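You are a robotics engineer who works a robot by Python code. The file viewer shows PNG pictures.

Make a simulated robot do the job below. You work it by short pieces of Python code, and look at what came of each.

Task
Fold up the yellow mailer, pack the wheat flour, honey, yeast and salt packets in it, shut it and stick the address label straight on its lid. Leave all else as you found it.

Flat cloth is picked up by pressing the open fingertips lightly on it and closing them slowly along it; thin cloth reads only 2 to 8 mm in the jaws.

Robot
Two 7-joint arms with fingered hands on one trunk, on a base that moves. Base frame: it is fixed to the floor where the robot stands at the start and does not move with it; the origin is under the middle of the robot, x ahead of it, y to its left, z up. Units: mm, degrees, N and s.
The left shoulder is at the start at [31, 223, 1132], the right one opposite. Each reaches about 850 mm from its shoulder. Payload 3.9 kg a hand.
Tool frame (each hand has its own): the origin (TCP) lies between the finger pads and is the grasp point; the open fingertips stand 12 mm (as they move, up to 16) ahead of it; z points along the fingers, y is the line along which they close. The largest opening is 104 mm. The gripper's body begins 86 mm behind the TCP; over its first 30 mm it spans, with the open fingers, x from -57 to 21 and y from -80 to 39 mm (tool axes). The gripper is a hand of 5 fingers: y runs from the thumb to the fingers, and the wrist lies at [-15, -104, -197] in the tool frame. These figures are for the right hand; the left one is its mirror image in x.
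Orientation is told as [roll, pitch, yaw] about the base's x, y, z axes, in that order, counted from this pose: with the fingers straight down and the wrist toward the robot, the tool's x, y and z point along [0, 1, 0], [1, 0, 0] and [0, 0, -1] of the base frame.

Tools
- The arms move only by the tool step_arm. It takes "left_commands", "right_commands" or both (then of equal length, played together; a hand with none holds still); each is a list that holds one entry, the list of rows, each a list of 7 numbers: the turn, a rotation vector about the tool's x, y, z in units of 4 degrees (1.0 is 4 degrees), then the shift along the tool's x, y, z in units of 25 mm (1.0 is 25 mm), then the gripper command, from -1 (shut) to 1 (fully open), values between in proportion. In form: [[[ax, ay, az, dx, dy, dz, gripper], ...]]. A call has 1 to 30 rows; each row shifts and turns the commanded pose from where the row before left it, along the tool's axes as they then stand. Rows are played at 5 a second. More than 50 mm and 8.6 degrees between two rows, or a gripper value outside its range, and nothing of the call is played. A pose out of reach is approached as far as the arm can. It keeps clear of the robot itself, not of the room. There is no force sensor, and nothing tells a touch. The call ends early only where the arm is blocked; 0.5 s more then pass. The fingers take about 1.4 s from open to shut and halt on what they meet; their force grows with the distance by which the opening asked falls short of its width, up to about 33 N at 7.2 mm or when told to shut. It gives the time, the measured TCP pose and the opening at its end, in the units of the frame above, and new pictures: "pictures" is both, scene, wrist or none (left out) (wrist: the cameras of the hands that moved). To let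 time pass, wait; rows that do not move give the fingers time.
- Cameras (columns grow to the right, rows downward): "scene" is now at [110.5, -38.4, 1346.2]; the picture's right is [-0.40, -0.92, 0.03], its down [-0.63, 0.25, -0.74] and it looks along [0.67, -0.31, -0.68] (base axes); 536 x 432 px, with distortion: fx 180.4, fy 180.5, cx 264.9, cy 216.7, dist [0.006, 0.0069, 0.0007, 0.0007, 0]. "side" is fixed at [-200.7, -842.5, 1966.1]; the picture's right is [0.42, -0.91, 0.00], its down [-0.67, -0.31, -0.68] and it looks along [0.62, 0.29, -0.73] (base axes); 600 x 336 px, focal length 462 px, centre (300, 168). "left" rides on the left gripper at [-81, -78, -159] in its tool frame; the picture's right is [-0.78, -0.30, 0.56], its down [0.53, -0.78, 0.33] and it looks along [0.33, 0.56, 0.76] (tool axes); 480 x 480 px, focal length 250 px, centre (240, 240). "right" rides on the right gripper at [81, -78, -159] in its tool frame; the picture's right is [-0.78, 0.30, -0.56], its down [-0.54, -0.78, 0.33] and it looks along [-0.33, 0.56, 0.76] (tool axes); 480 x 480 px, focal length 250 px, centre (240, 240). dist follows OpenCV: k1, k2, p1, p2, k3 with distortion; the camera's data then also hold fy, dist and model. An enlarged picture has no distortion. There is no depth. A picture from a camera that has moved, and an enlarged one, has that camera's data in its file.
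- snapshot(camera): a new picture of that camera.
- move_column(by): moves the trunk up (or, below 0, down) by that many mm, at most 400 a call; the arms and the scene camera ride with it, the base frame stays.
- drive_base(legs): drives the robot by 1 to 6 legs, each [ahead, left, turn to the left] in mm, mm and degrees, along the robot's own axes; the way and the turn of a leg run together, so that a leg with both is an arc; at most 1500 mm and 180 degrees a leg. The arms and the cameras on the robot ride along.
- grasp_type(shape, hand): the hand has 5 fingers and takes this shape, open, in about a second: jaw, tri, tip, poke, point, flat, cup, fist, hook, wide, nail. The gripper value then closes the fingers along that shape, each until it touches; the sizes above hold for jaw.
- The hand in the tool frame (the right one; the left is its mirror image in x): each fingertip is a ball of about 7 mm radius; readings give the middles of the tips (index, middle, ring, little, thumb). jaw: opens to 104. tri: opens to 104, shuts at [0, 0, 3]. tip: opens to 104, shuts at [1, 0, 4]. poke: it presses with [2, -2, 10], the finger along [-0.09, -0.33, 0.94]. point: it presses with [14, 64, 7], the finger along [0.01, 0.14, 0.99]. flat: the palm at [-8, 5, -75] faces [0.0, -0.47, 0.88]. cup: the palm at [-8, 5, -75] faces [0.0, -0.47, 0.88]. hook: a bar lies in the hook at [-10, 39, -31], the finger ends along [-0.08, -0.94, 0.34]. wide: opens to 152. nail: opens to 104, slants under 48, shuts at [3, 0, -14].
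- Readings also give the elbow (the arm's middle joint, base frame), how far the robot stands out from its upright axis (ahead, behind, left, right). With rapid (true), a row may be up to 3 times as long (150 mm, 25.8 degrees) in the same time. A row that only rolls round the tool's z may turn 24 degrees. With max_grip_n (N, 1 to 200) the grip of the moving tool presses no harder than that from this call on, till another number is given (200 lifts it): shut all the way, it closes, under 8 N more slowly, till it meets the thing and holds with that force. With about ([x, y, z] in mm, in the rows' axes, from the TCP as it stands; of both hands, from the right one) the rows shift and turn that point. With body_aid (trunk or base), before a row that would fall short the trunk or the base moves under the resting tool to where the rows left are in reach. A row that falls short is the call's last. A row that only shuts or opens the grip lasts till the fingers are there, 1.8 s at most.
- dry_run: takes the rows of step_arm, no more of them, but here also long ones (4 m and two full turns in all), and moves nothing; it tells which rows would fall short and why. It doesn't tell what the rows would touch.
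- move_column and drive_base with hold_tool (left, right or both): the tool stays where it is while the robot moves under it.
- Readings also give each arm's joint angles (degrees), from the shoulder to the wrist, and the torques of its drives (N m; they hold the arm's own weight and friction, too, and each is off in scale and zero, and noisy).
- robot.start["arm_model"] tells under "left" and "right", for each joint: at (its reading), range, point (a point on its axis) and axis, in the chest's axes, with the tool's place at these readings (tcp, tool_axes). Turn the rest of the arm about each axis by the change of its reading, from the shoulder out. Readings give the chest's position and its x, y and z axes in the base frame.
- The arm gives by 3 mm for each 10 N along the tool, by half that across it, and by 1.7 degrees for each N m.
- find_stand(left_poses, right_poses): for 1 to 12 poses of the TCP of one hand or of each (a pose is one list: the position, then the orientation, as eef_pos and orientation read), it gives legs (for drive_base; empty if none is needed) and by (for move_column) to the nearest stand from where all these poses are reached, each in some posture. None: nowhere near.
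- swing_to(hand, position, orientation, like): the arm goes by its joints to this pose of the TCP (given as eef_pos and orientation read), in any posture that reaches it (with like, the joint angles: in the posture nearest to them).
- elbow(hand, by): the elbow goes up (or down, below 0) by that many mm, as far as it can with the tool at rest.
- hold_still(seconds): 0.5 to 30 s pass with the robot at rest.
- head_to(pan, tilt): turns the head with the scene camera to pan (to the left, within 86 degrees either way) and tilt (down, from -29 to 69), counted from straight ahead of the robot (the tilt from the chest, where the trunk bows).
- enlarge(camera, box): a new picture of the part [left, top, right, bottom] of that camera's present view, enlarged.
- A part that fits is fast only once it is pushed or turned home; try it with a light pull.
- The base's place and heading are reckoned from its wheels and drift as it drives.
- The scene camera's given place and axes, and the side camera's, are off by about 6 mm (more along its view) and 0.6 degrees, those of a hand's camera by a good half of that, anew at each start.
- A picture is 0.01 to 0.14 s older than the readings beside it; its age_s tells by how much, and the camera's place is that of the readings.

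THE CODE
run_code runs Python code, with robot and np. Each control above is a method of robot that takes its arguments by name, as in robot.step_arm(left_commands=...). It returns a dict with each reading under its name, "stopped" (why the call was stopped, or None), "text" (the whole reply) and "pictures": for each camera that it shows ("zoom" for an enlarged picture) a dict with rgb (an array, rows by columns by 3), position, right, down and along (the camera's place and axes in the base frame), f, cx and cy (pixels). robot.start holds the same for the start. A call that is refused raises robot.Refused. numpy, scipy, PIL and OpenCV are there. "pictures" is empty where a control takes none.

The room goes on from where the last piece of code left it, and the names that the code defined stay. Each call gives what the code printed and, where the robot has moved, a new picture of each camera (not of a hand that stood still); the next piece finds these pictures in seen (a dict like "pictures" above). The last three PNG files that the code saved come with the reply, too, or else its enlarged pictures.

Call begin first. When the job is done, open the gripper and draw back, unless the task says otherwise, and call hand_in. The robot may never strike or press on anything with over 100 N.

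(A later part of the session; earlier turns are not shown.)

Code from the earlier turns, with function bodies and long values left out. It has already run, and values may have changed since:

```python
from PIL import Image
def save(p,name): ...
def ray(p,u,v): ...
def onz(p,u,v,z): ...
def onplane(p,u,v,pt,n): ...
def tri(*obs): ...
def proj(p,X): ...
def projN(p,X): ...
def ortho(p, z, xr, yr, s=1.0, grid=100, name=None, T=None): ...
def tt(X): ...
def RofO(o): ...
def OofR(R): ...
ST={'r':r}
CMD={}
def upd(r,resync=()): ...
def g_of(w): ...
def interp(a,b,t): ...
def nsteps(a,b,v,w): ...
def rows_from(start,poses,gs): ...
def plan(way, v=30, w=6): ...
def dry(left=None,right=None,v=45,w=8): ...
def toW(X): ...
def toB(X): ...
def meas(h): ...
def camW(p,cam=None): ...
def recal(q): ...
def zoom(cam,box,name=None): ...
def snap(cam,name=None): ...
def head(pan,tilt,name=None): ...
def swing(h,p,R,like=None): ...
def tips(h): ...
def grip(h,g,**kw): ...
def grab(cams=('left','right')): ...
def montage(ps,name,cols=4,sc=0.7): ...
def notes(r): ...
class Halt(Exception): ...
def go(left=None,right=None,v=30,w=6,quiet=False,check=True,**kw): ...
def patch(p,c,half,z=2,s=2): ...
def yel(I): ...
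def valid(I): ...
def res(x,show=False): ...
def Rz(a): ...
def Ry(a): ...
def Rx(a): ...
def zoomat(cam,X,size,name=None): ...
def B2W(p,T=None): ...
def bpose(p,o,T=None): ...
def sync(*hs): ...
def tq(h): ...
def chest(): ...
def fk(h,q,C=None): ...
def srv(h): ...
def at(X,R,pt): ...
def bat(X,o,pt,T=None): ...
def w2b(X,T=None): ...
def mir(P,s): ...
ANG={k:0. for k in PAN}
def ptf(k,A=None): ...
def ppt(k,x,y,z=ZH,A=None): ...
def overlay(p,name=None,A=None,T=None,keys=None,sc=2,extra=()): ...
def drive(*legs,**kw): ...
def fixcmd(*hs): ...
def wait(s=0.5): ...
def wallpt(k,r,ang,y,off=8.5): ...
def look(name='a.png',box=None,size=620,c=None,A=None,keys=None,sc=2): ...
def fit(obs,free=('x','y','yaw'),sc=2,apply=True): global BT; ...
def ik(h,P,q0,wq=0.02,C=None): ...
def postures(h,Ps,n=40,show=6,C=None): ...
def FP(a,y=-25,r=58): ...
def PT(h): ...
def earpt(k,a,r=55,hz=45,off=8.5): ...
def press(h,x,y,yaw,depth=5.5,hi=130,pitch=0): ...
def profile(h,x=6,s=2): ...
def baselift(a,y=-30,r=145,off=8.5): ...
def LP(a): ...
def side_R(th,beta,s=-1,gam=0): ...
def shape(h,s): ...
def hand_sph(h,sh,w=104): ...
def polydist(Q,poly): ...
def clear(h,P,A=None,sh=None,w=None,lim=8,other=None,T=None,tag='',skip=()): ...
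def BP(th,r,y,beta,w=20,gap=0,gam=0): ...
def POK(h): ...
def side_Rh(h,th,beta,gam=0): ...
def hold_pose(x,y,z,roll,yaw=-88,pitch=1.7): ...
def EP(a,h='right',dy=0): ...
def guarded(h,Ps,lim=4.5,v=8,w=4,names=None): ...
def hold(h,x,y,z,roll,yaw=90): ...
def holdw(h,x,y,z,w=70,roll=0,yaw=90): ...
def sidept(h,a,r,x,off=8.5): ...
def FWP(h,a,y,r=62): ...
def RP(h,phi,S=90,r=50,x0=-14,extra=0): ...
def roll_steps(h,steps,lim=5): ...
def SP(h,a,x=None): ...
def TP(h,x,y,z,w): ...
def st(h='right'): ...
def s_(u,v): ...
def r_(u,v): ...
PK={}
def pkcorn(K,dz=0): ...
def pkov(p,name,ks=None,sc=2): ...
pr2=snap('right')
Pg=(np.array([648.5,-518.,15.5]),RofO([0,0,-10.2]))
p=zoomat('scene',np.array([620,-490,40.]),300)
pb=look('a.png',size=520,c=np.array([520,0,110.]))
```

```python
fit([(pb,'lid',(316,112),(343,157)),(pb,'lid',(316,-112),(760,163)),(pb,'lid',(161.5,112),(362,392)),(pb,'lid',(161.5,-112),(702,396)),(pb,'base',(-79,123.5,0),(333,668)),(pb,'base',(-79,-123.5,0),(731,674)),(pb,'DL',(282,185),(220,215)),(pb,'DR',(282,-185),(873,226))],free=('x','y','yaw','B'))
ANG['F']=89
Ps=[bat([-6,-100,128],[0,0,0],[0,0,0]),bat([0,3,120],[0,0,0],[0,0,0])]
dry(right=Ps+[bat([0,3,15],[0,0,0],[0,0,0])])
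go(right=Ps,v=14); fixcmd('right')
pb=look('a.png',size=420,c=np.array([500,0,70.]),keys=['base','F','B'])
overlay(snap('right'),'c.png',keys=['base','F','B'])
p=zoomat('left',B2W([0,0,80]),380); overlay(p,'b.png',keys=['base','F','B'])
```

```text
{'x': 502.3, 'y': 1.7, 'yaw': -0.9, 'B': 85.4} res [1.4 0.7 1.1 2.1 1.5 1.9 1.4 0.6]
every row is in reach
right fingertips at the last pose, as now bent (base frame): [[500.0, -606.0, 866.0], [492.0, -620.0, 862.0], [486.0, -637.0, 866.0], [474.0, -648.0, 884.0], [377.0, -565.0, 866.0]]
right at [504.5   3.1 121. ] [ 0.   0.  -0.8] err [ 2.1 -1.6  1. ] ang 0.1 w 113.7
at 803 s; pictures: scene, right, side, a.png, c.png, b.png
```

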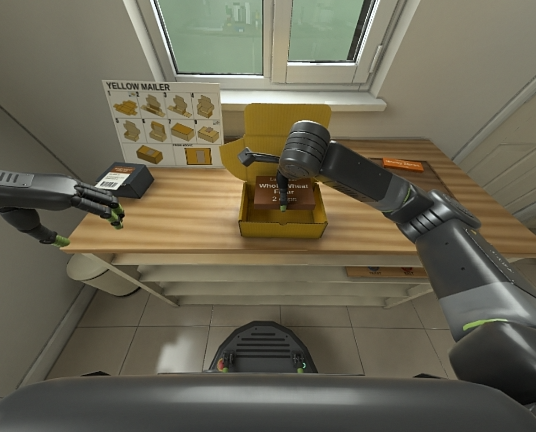

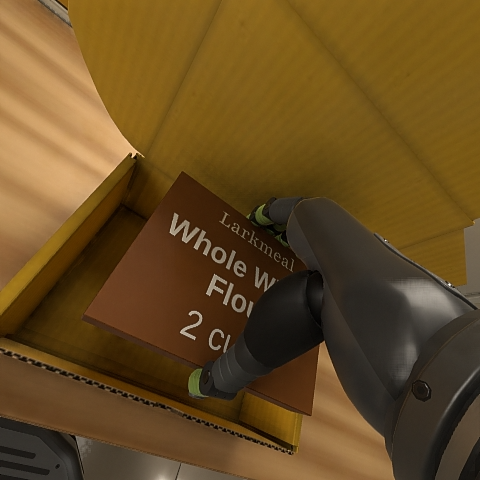

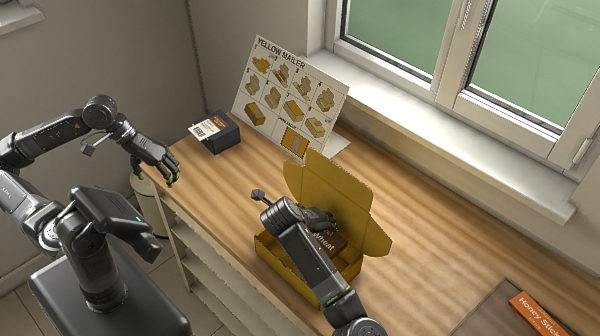

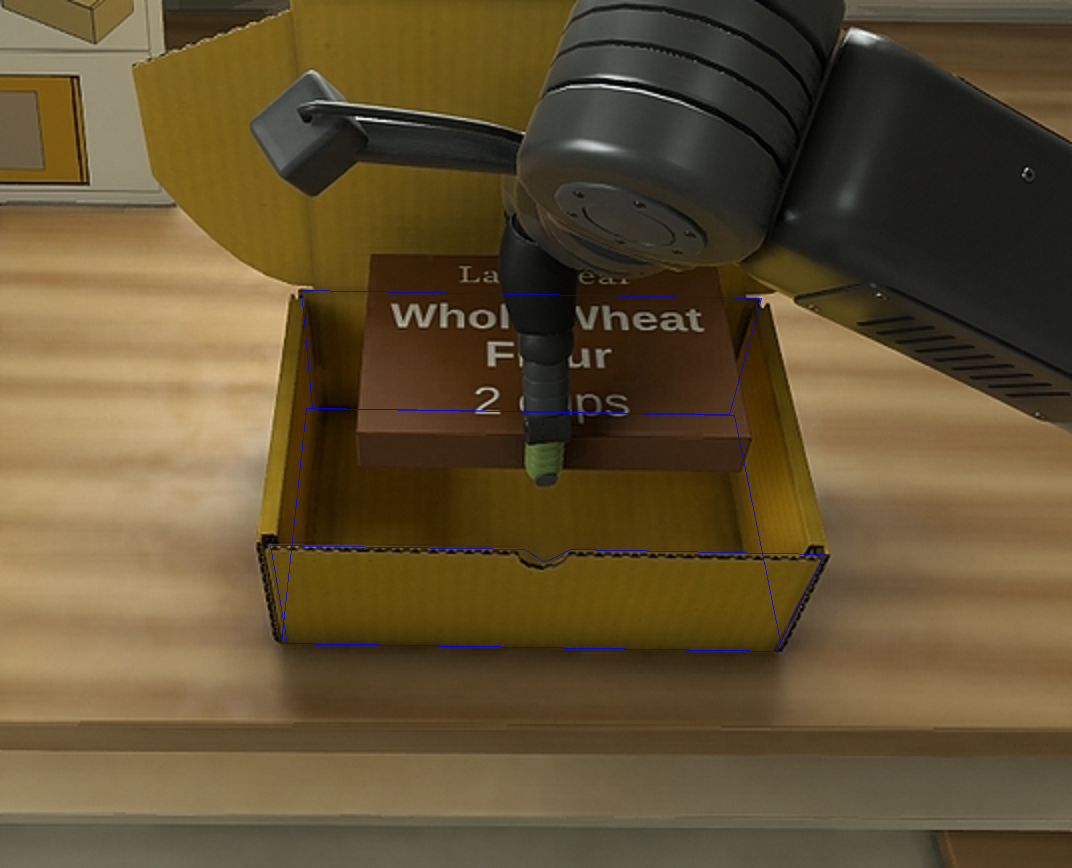

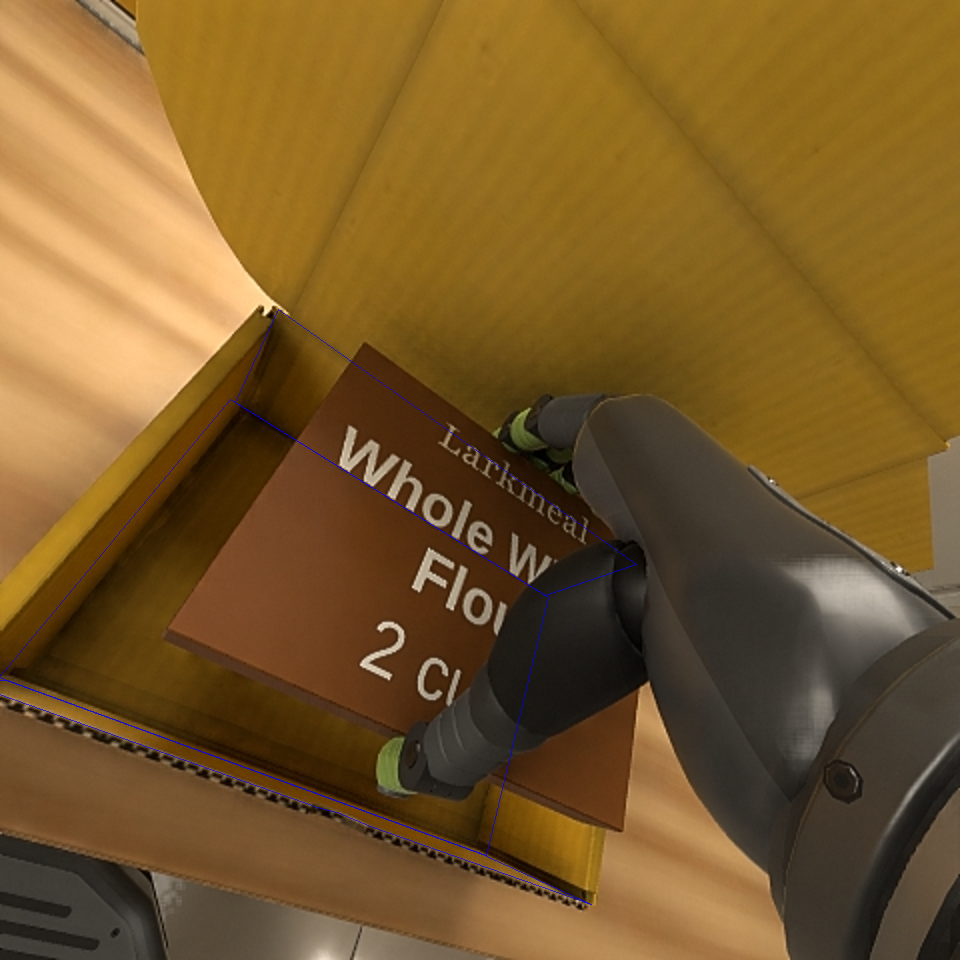

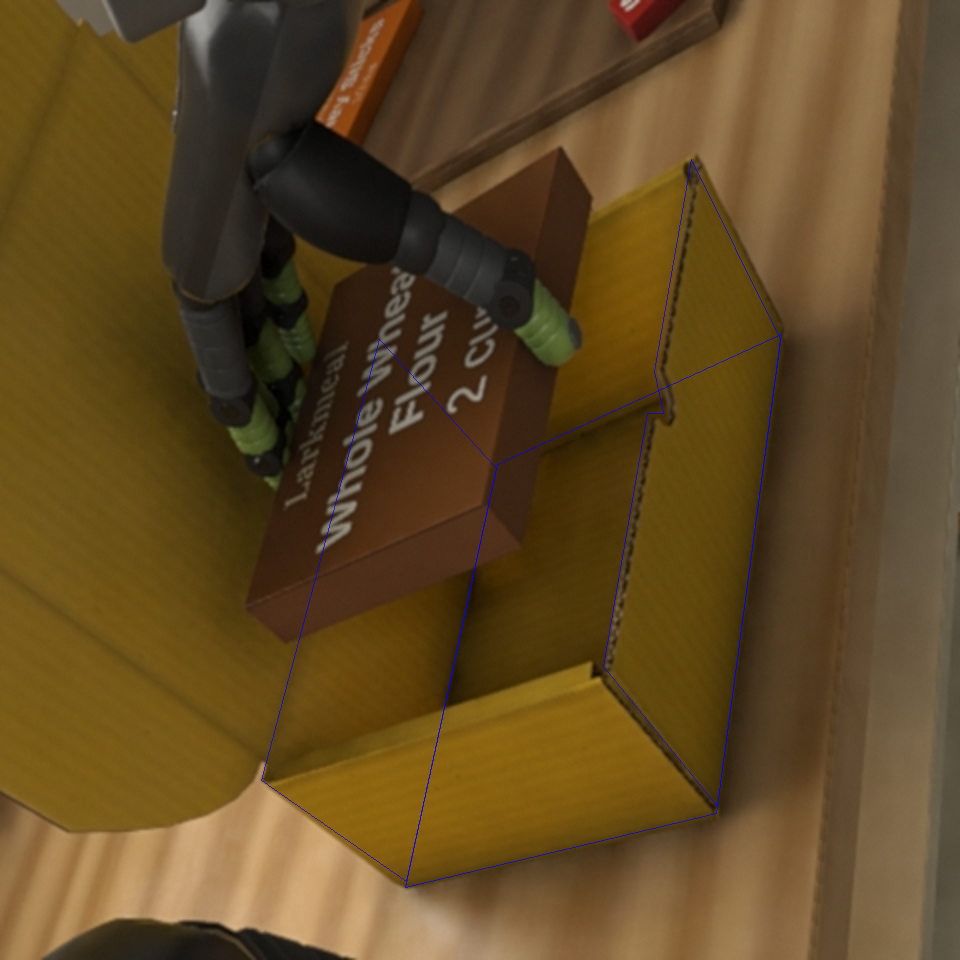

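```python
for x,z in [(1,90),(1,65),(0,40),(-1,25),(-1,19),(-1,15),(-1,13)]:
    go(right=bat([x,3,z],[0,0,0],[0,0,0]),v=7,quiet=True); e=meas('right')[0]-CMD['right'][0]; print(z,e,tq('right'),ST['r']['right_width'])
    if np.linalg.norm(e)>4.5: break
pb=look('a.png',size=420,c=np.array([500,0,70.]),keys=['base','F','B'])
overlay(snap('right'),'c.png',keys=['base','F','B'])
```

```text
90 [1.  0.5 0.6] [15.8  0.6  7.3  1.5 -0.9  0.5  0. ] 113.4
65 [ 0.5 -0.1  1.1] [15.7  0.9  7.3  2.2 -1.   0.4  0.1] 113.4
40 [-0.4 -0.6  0.4] [15.5  0.8  6.8  2.8 -1.   0.4  0.1] 113.4
25 [-0.3 -0.3  1.1] [15.6  0.6  7.2  2.5 -1.   0.4  0.1] 113.4
19 [-1.   0.7 -0.2] [15.1  0.7  6.9  2.8 -1.   0.4  0.1] 113.4
15 [-0.9  1.1  0.2] [15.1  0.2  6.8  3.  -1.   0.4  0.1] 113.4
13 [-0.7 -0.2  0.5] [13.9  1.7  6.   2.3 -0.9  0.1 -0. ] 113.4
at 809 s; pictures: scene, right, side, a.png, c.png
```

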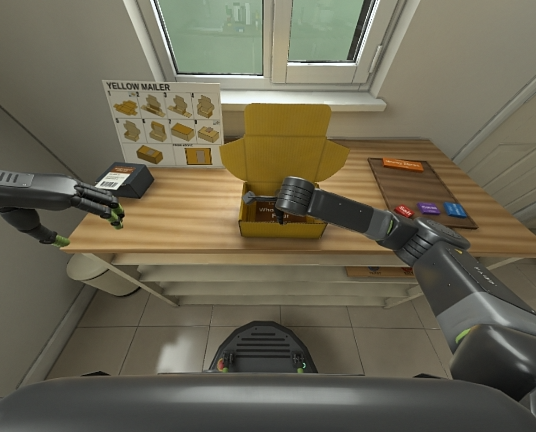

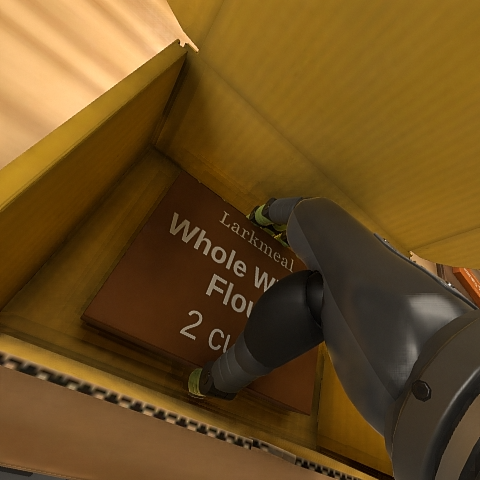

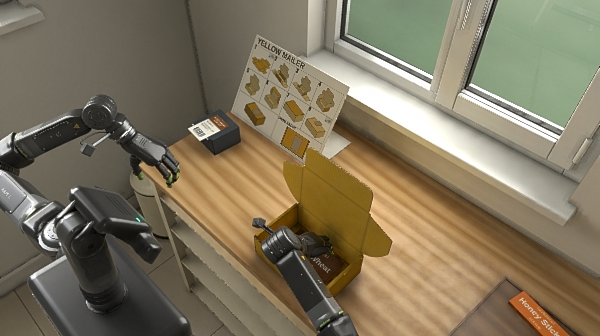

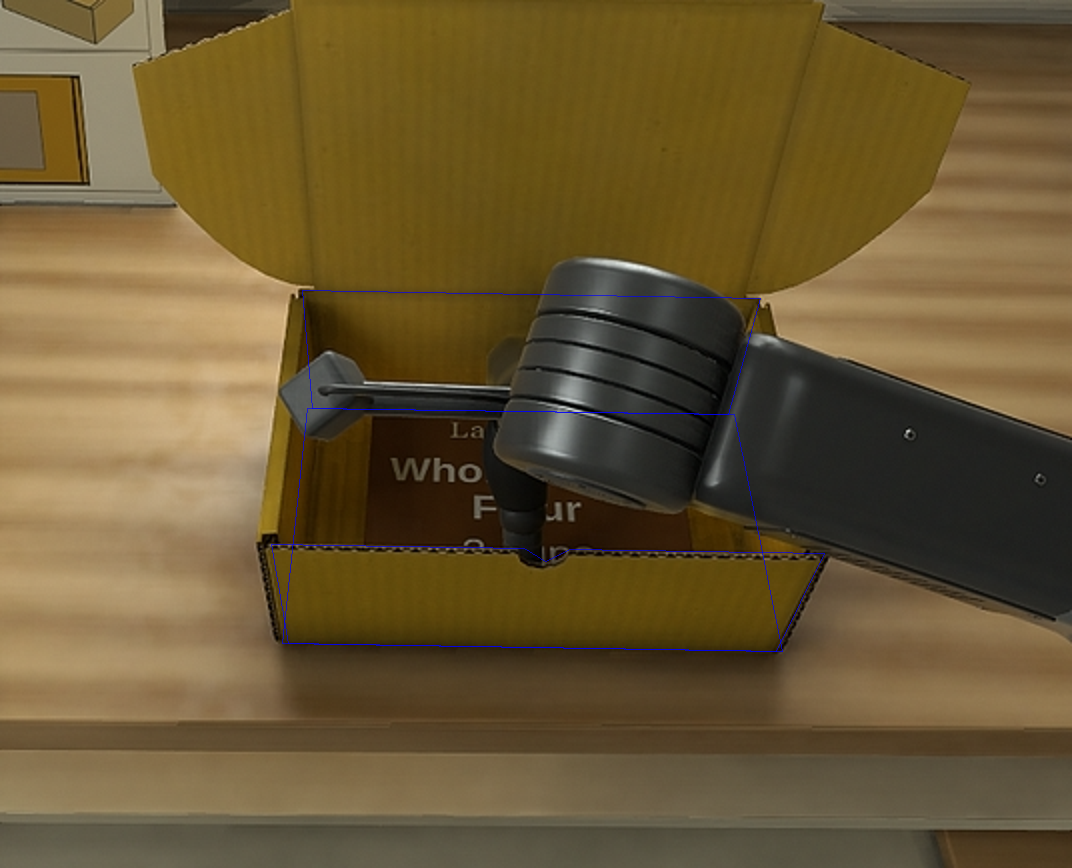

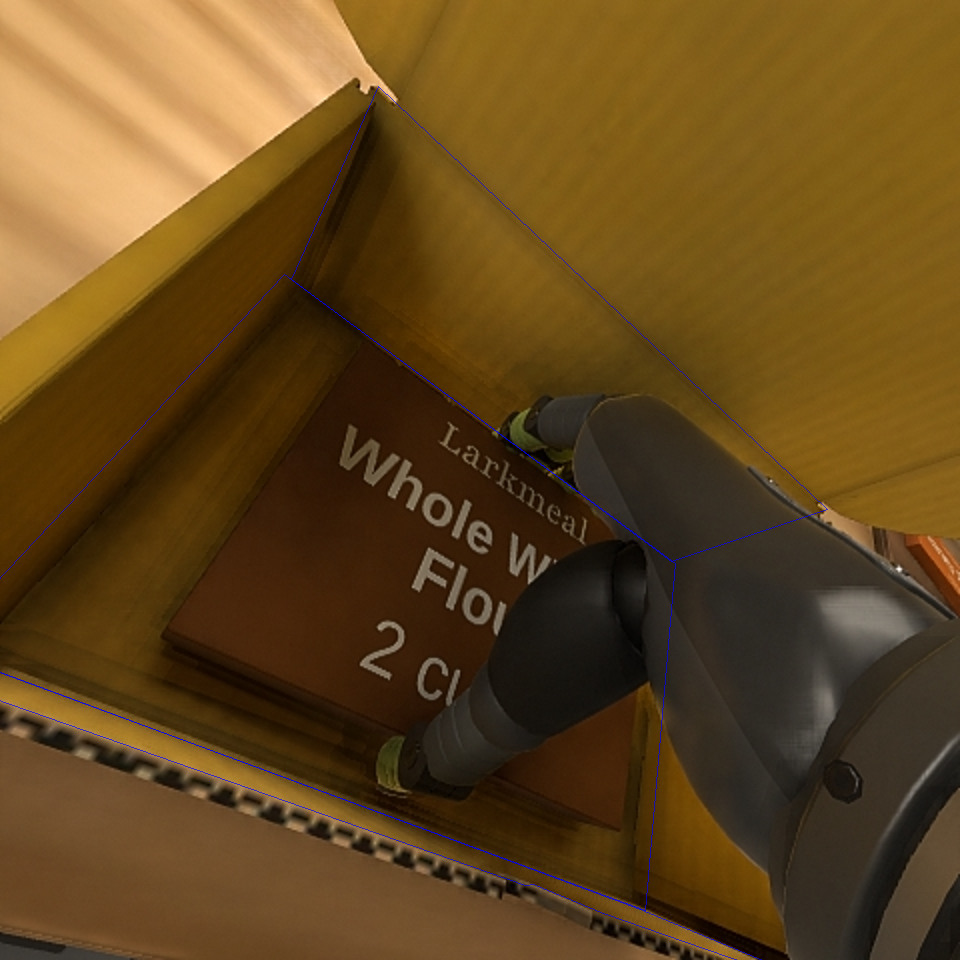

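```python
grip('right',120/76-1); wait(0.5); print(ST['r']['right_width'])
go(right=bat([-1,3,38],[0,0,0],[0,0,0]),v=6)
go(right=[bat([-1,3,50],[0,0,0],[0,0,0])+(105/76-1,),bat([-8,3,130],[0,0,0],[0,0,0]),bat([-20,-150,140],[0,0,0],[0,0,0])],v=20)
shape('right','jaw')
pb=look('a.png',size=420,c=np.array([500,0,70.]),keys=['base','F','B'])
drive([50,-190,0])
```

```text
right w 118.5 [[6.3, 66.6, -2.8], [-10.0, 67.0, 0.9], [-26.9, 66.8, -2.1], [-43.3, 59.4, -21.0], [1.8, -67.4, -3.2]] 
117.5
right at [502.    5.8  38.1] [-0.   0.1 -0.8] err [0.6 1.1 0.1] ang 0.1 w 119.4
right at [ 479.4 -147.9  138. ] [-0.   0.1 -0.8] err [-0.7  0.1 -2. ] ang 0.1 w 100.8
right jaw [[5.2, 55.3, 3.3], [-10.5, 60.6, 3.7], [-26.7, 59.1, -0.1], [-42.7, 57.8, -19.6], [0.5, -59.7, 0.8]]
base [  73.5 -133.4] 0.10000000000000142 None []
at 820 s; pictures: scene, right, left, side, a.png
```

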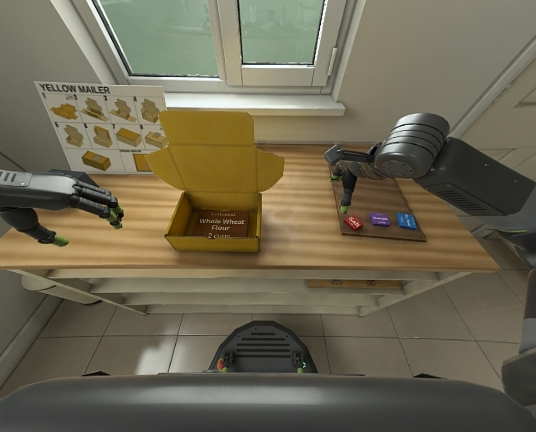

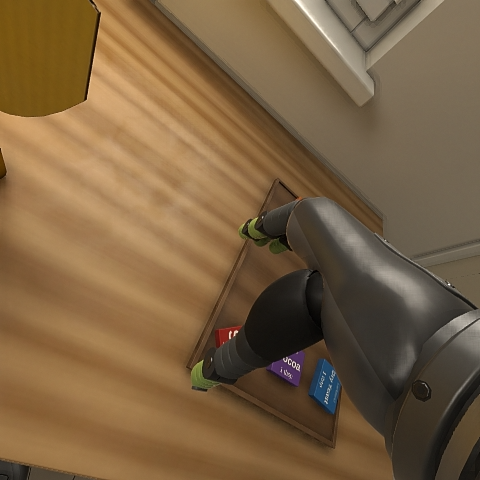

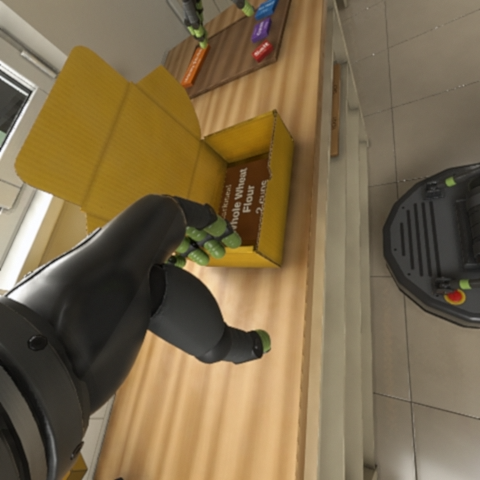

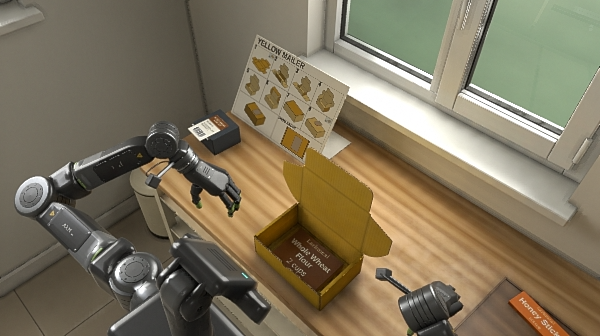

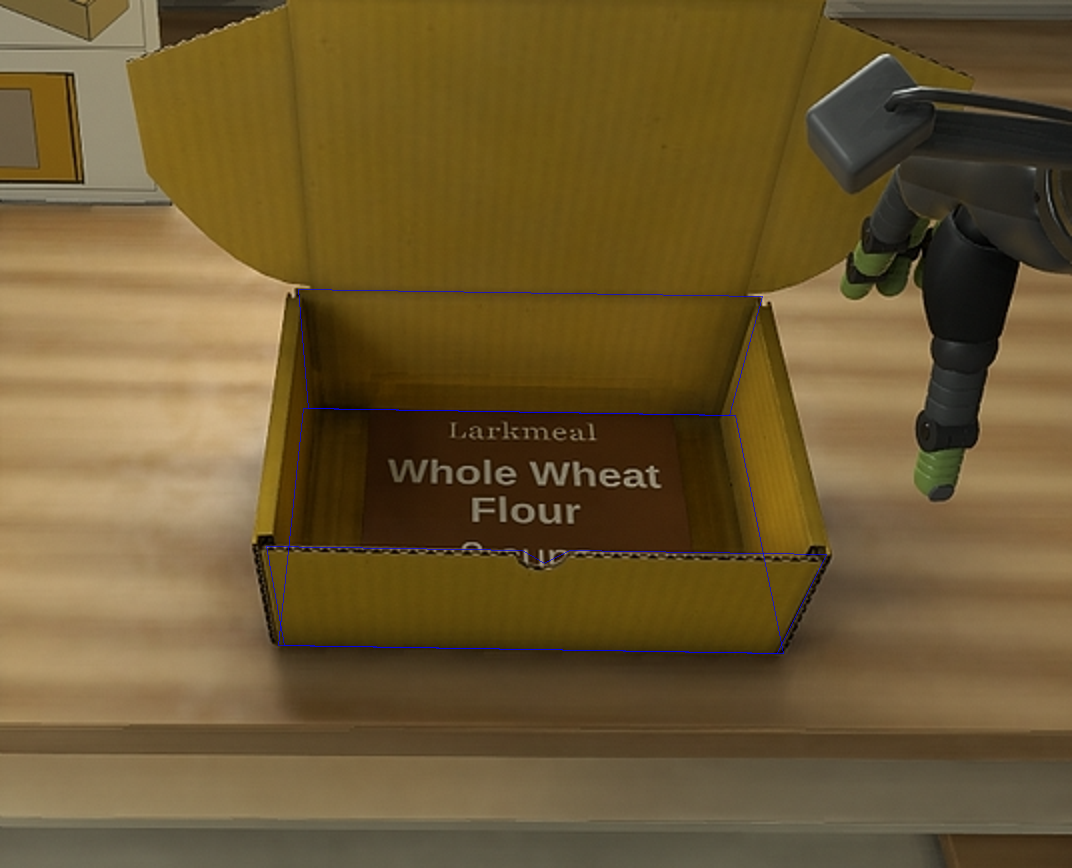

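```python
PK['honey']['c']=np.array([778.5,-538,16.5]); PK['yeast']['c']=np.array([529.5,-598,16.]); PK['salt']['c']=np.array([522.5,-427.5,15.]); PK['cocoa']['c']=np.array([536,-515,15.])
H=PK['honey']
go(right=(np.array([760,-530,70.]),RofO([0,0,H['yaw']]),g_of(62)),v=30); fixcmd('right')
pr3=snap('right'); pkov(pr3,'c.png',['honey','yeast','salt','cocoa'])
pz=zoomat('right',H['c'],220); pkov(pz,'b.png',['honey'])
```

```text
right at [ 758.1 -529.5   70.4] [ -0.3  -0.1 -13.9] err [-1.9  0.5  0.4] ang 0.5 w 62.3
at 823 s; pictures: scene, right, side, c.png, b.png
```

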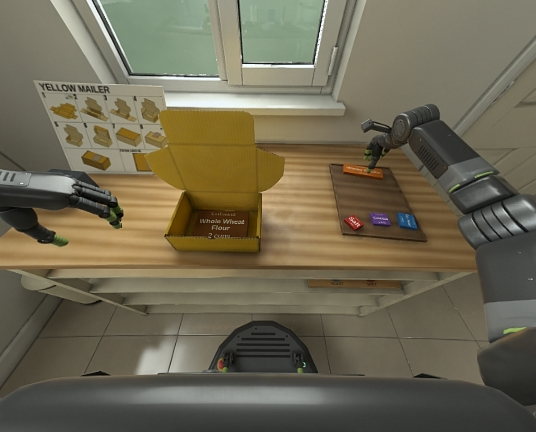

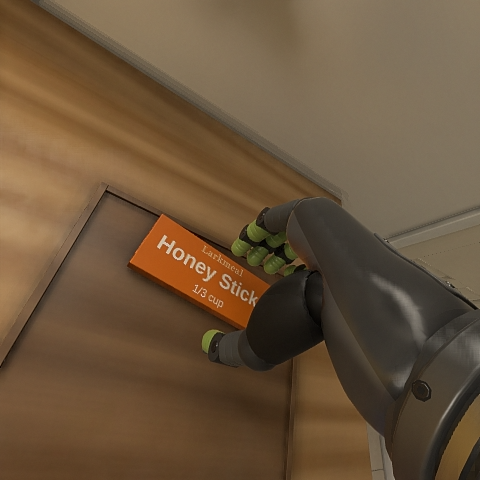

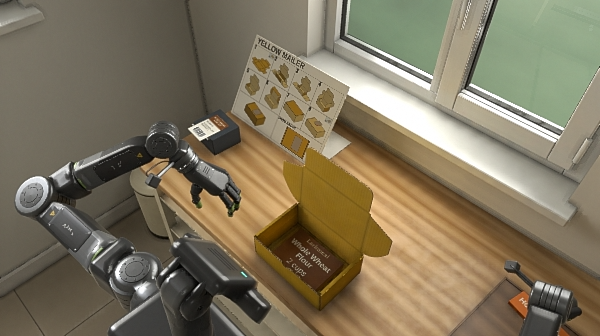

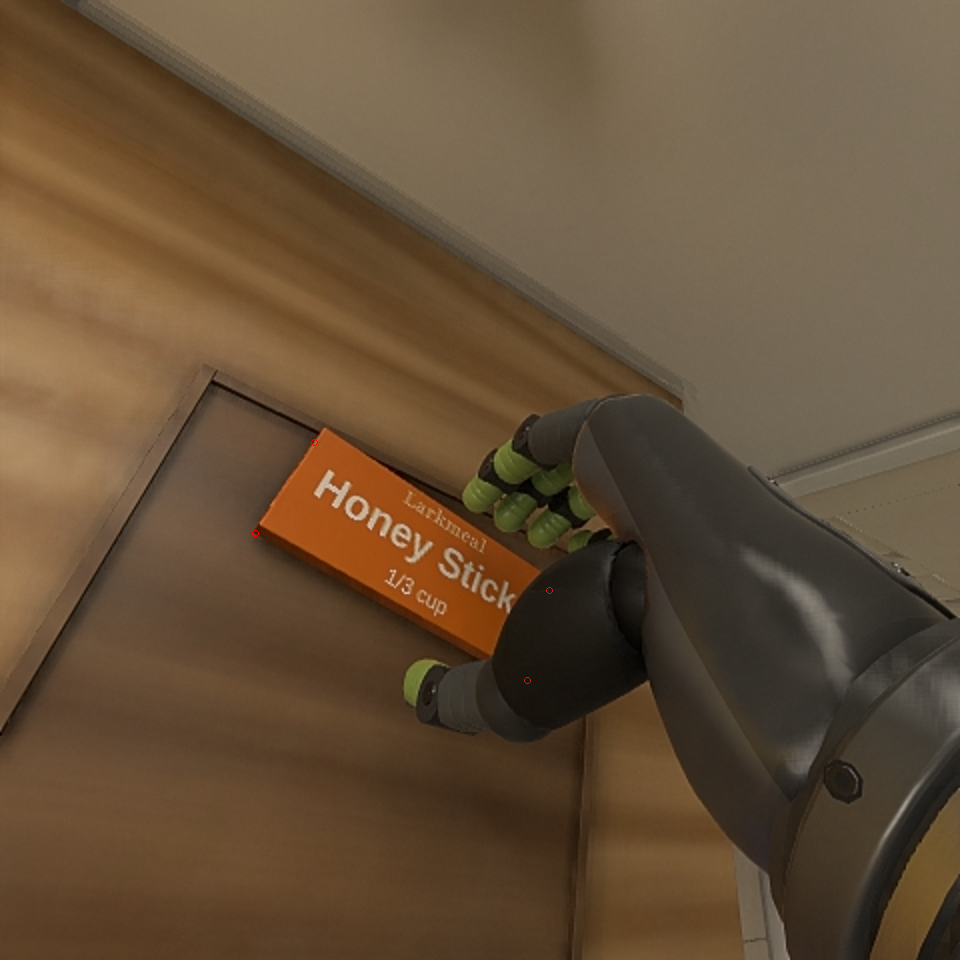

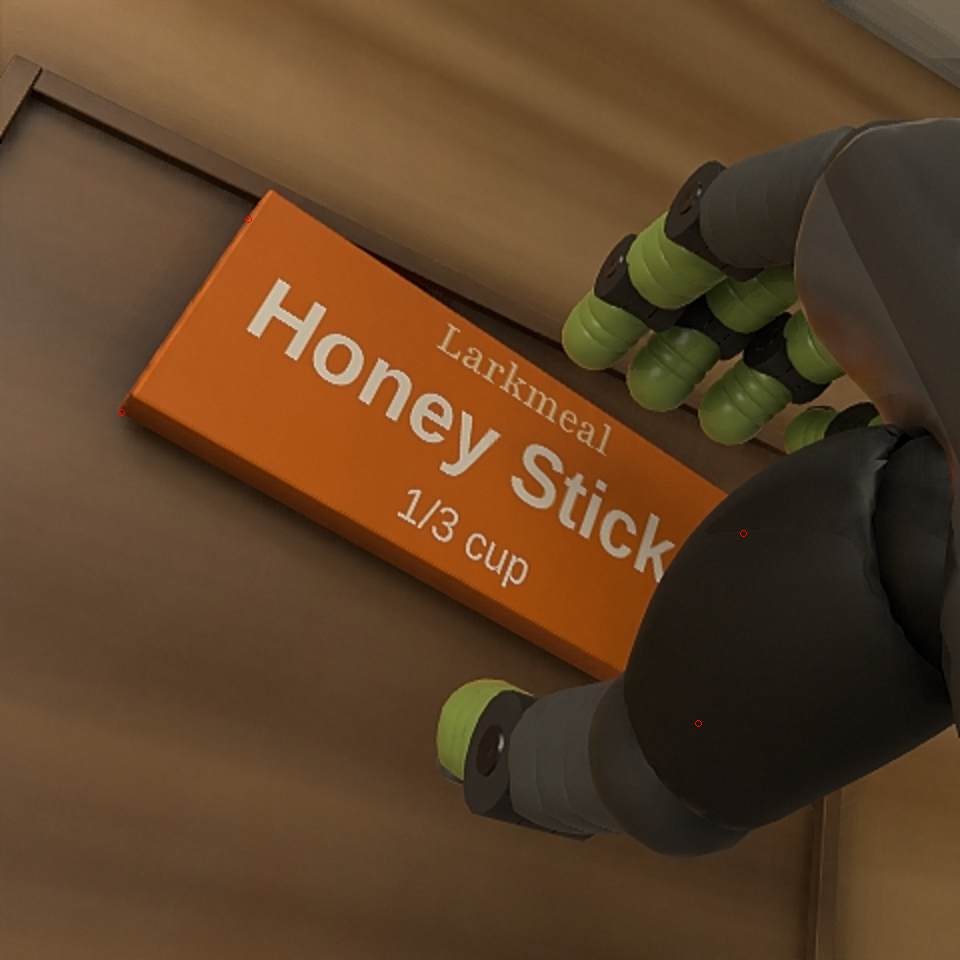

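```python
for z in (16.5,19):
    a=[onz(pz,*r_(*uv),z) for uv in [(132,395),(270,189),(727,493),(622,672)]]; print(z,np.array(a).round(1).tolist(),np.linalg.norm(a[1]-a[0]))
    print(np.degrees(np.arctan2((a[2]-a[1])[0],-(a[2]-a[1])[1])),np.degrees(np.arctan2((a[3]-a[0])[0],-(a[3]-a[0])[1])))
print([onz(pz,*r_(*uv),9).round(1) for uv in [(41,68),(258,190),(558,338),(780,447),(18,55)]])
print(tri((pz,*r_(132,395)),(pr2,*r_(351,354))),tri((pz,*r_(270,189)),(pr2,*r_(397,299))))
ps=zoomat('scene',H['c'],260); pkov(ps,'b.png',['honey'])
```

```text
16.5 [[776.1, -460.3, 16.5], [830.5, -474.7, 16.5], [794.3, -610.3, 16.5], [743.7, -580.8, 16.5]] 56.329283029571556
-14.963735944202496 -15.061734297940143
19 [[775.3, -460.0, 19.0], [829.1, -474.2, 19.0], [793.3, -608.2, 19.0], [743.2, -579.0, 19.0]] 55.66481831155668
-14.963735944202524 -15.061734297940108
[array([ 842.1, -424.1,    9. ]), array([ 833.5, -473.7,    9. ]), array([ 824.6, -557.1,    9. ]), array([ 816.4, -636.1,    9. ]), array([ 843. , -419.3,    9. ])]
(array([ 778.1, -460.8,   10.4]), [0.3, 0.3]) (array([ 833.2, -475.2,   12. ]), [0.4, 0.4])
at 823 s; pictures: b.png
```

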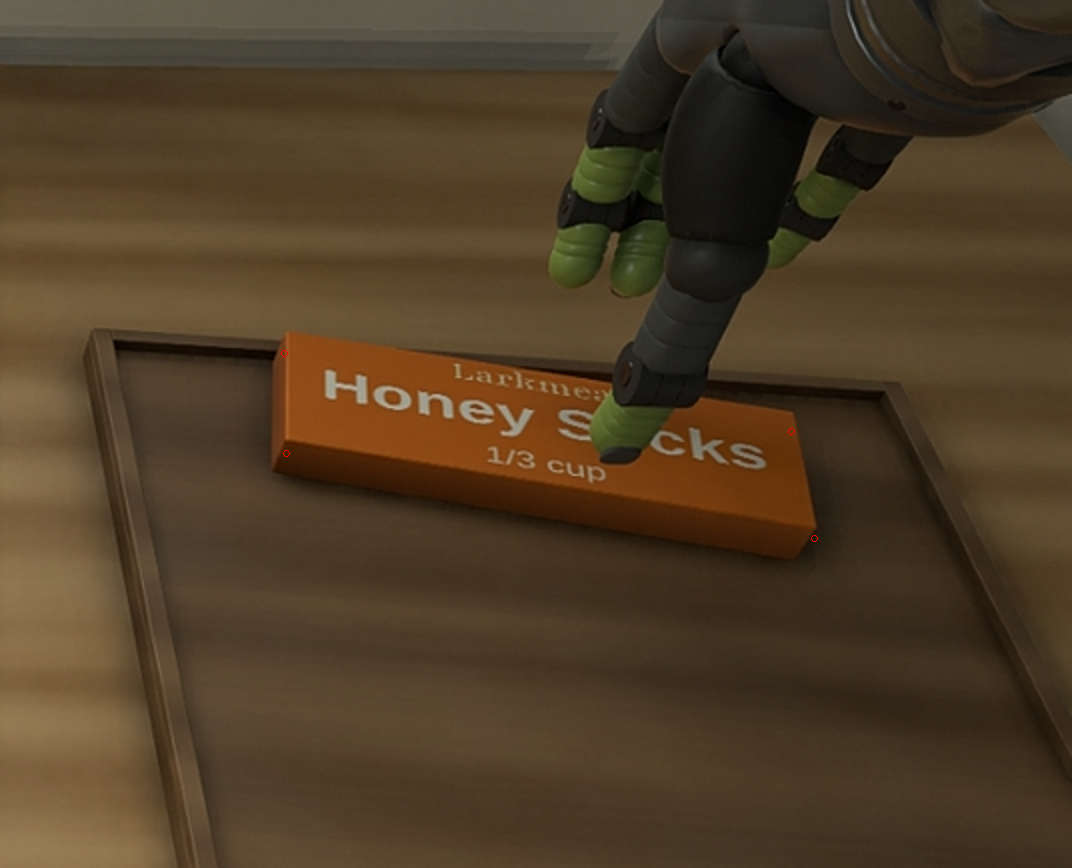

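```python
for a,b in [((285,441),(132,395)),((287,332),(270,189)),((274,470),(126,413)),((92,329),(18,55)),((116,348),(36,94))]:
    print(tri((ps,*r_(*a)),(pz,*r_(*b))))
print([onz(ps,*r_(*uv),19).round(1) for uv in [(285,441),(287,332),(793,413),(815,527)]])
```

```text
(array([ 775.7, -459.7,   18.4]), [0.4, 0.4])
(array([ 829.3, -474.2,   18.7]), [0.1, 0.1])
(array([ 775.6, -460.7,    7.4]), [0.9, 0.9])
(array([ 843.5, -419. ,    8.8]), [0.4, 0.4])
(array([ 836.7, -425.2,    7.1]), [0.2, 0.2])
[array([ 775.2, -458.9,   19. ]), array([ 829. , -473.9,   19. ]), array([ 790.4, -618. ,   19. ]), array([ 737.6, -603.6,   19. ])]
at 823 s; pictures: none, as the robot has not moved
```

```python
H.update(c=np.array([783.2,-538.8,18.5]),lx=55.5,ly=149.5,yaw=-15)
R=RofO([0,0,-15]); c=H['c']+Rz(-15)@np.array([-1,2,0])
go(right=(np.array([c[0],c[1],40.]),R,g_of(64)),v=12)
go(right=(np.array([c[0],c[1],19.]),R),v=5); print(tq('right'))
go(right=(np.array([c[0]-0.5,c[1],16.5]),R,g_of(59)),v=1.5); print(tq('right'))
grip('right',-1,max_grip_n=8); wait(1); print(ST['r']['right_width'],ST['r']['right_fingertips'])
go(right=(np.array([c[0]-3,c[1],50.]),R),v=6); print(ST['r']['right_fingertips'])
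ps=zoomat('scene',H['c'],260); pkov(ps,'b.png',['honey'])
```

```text
right at [ 782.7 -536.4   38.2] [ -0.3   0.1 -14.9] err [-0.   0.2 -1.8] ang 0.3 w 63.3
right at [ 784.5 -535.7   21.9] [ -0.1  -0.5 -15.1] err [1.8 0.9 2.9] ang 0.5 w 63.0
[14.4  2.2  3.1  2.2 -0.1  0.2  0. ]
right at [ 784.3 -536.6   23. ] [  0.   -0.9 -14.9] err [2.  0.  6.5] ang 0.9 w 57.5
[12.7  2.2  2.5  1.7  0.1 -0.5 -0. ]
right w 57.0 [[4.9, 36.0, 4.8], [-11.0, 36.1, 4.6], [-27.7, 35.8, 0.3], [-41.9, 26.0, -11.9], [0.2, -35.9, 2.2]] 
51.6 [[5.9, 34.2, 3.7], [-11.4, 35.4, 3.9], [-27.7, 35.8, 0.3], [-42.5, 31.6, -11.9], [-0.3, -32.1, 4.2]]
right at [ 779.4 -536.2   50.7] [ -0.3   0.  -15. ] err [-0.4  0.4  0.7] ang 0.3 w 51.5
[[5.9, 34.2, 3.7], [-11.1, 33.8, 4.1], [-27.7, 35.8, 0.3], [-42.5, 31.6, -11.9], [0.7, -33.1, 3.6]]
at 830 s; pictures: scene, right, side, b.png
```

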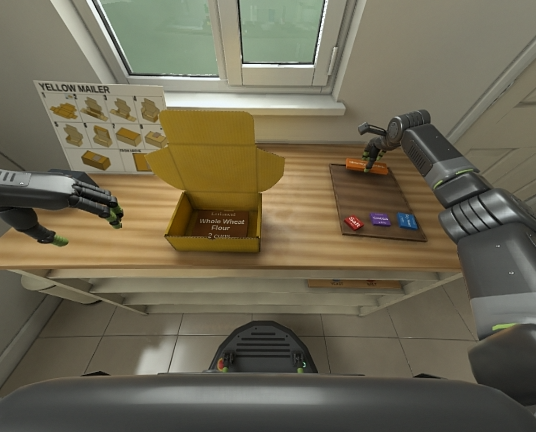

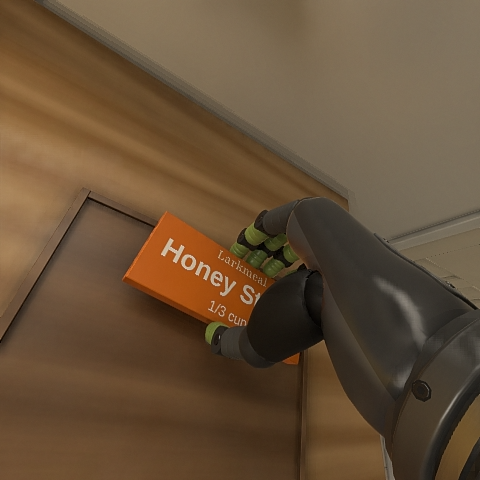

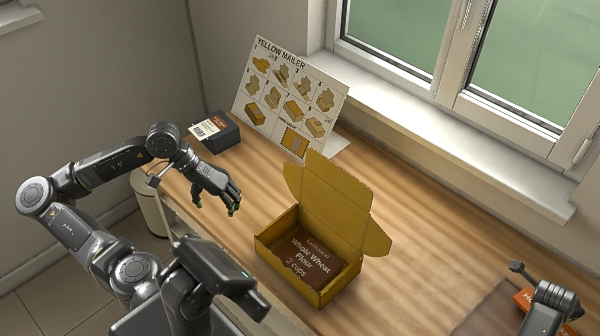

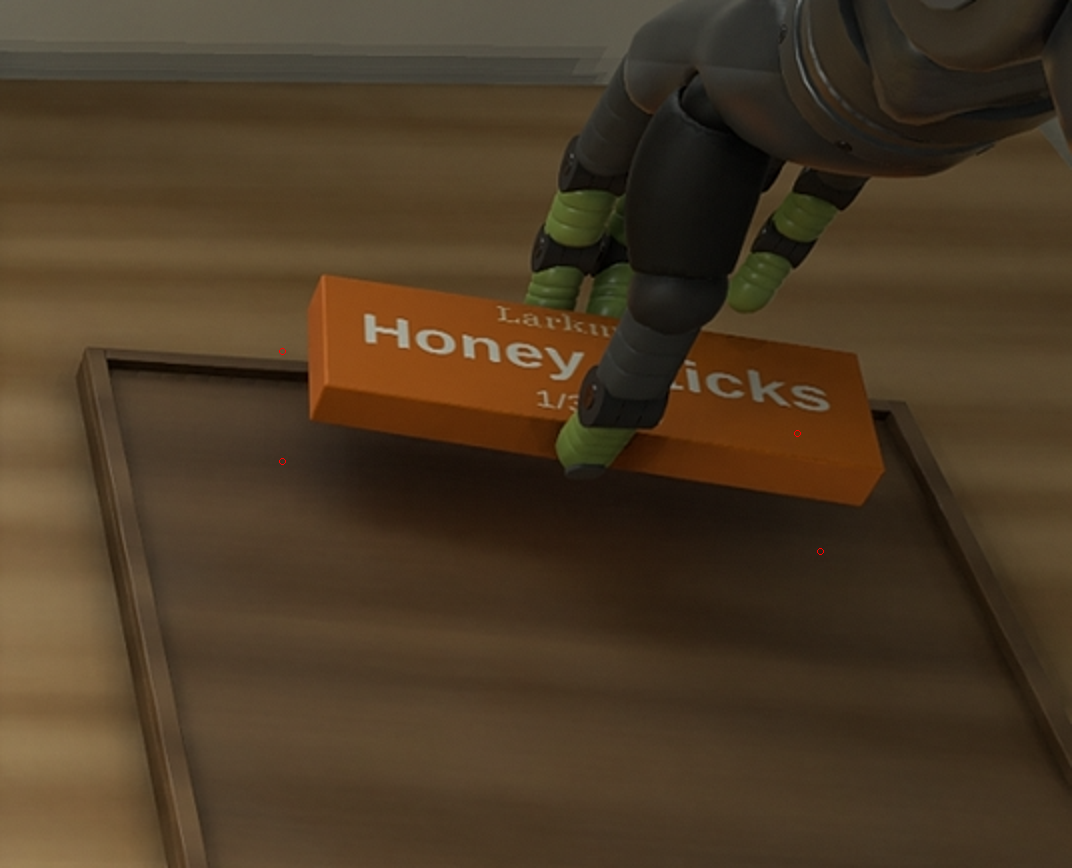

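```python
pr4=snap('right'); m=meas('right')
for a,b in [((327,387),(124,275)),((323,275),(167,210))]:
    X,e=tri((ps,*r_(*a)),(pr4,*b)); print(X,e,m[1].T@(X-m[0]))
X=onz(ps,*r_(884,468),X[2]); print(m[1].T@(X-m[0]))
go(right=[(np.array([700,-500,110.]),RofO([0,0,-10])),(np.array([540,-410,130.]),RofO([0,0,0]))],v=18,w=3)
drive([-50,180,0])
pb=look('a.png',size=520,c=np.array([520,0,110.]))
```

```text
[ 772.2 -460.1   47.8] [0.8, 0.8] [ 71.6 -26.6   2.5]
[ 826.2 -474.6   47.8] [0.0, 0.0] [71.6 29.3  2.6]
[-78.5 -22.4   3.3]
right at [ 539.  -410.   130.2] [ 0.1 -0.1 -0.2] err [-1.  -0.   0.2] ang 0.2 w 0.1
base [20.3 50.2] 0.0 None []
at 836 s; pictures: scene, right, left, side, a.png
```

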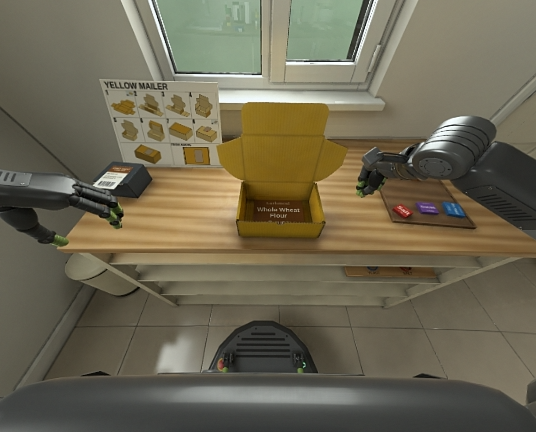

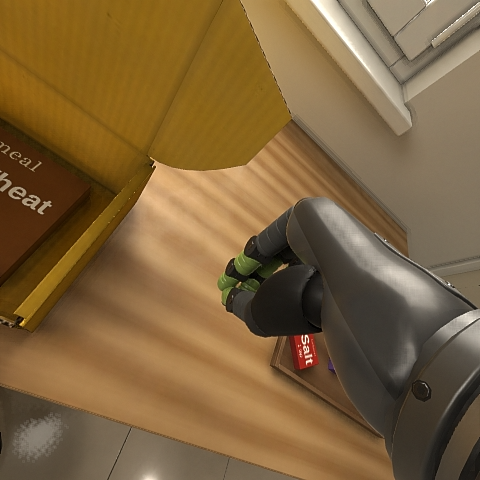

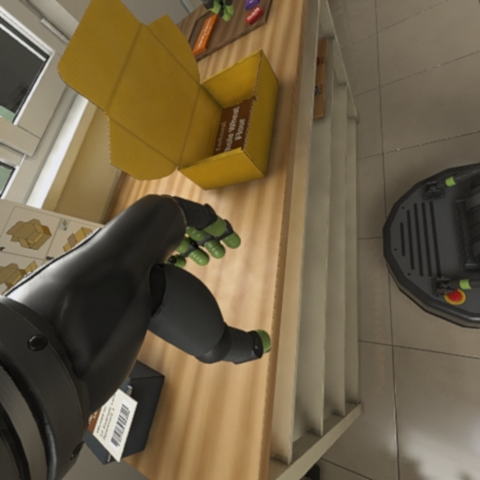

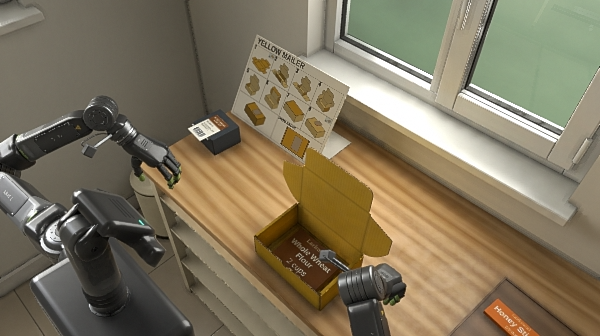

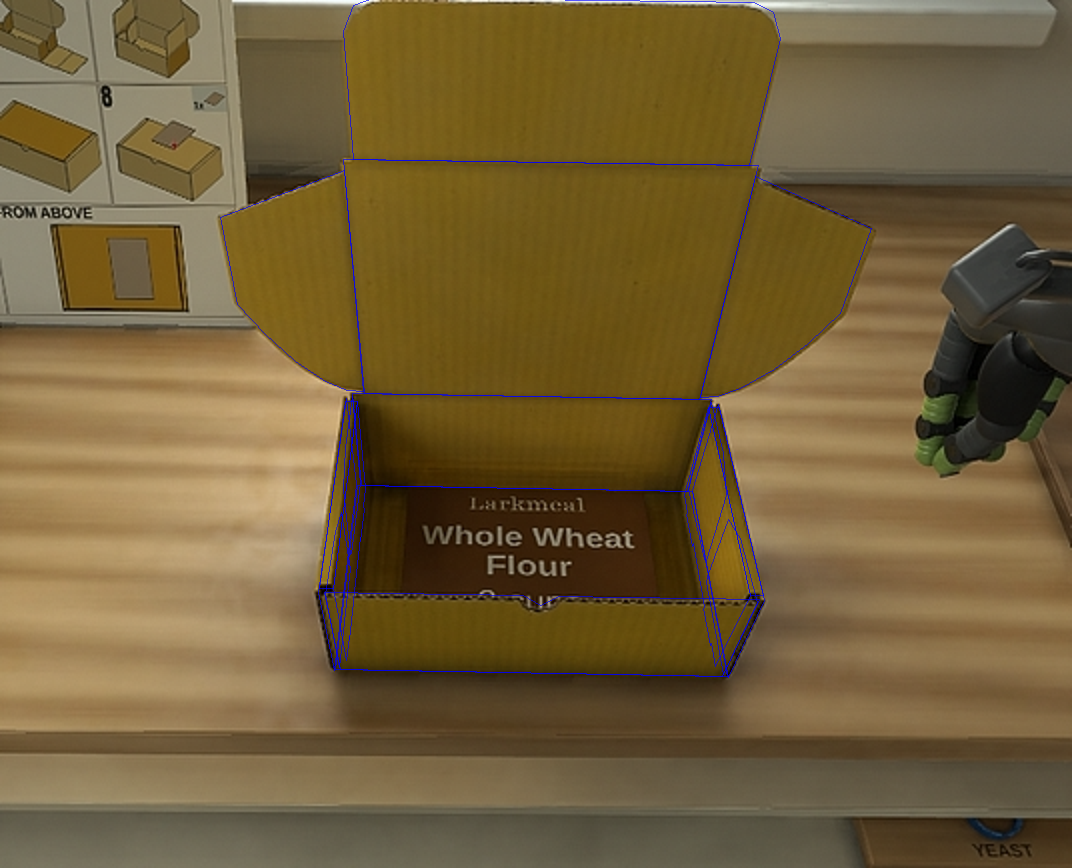

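```python
grip('right',g_of(70),max_grip_n=200)
drive([50,-190,0])
go(right=(np.array([680,-560,90.]),RofO([0,0,0]),g_of(72)),v=30); fixcmd('right')
pr3=snap('right'); pkov(pr3,'c.png',['honey','yeast','salt','cocoa'])
ps=zoomat('scene',np.array([650,-510,10.]),400); pkov(ps,'b.png',['honey','yeast','salt','cocoa'])
```

```text
right w 69.7 [[6.1, 42.2, 5.5], [-11.2, 42.5, 4.1], [-28.3, 41.6, 0.5], [-41.7, 43.3, -13.0], [-0.7, -42.9, 3.2]] 
base [  71.6 -149.4] -0.5 None []
right at [ 680.1 -560.7   88.9] [ 0.  -0.1 -0.1] err [ 0.1 -0.7 -1.1] ang 0.1 w 69.3
at 842 s; pictures: scene, right, left, side, c.png, b.png
```

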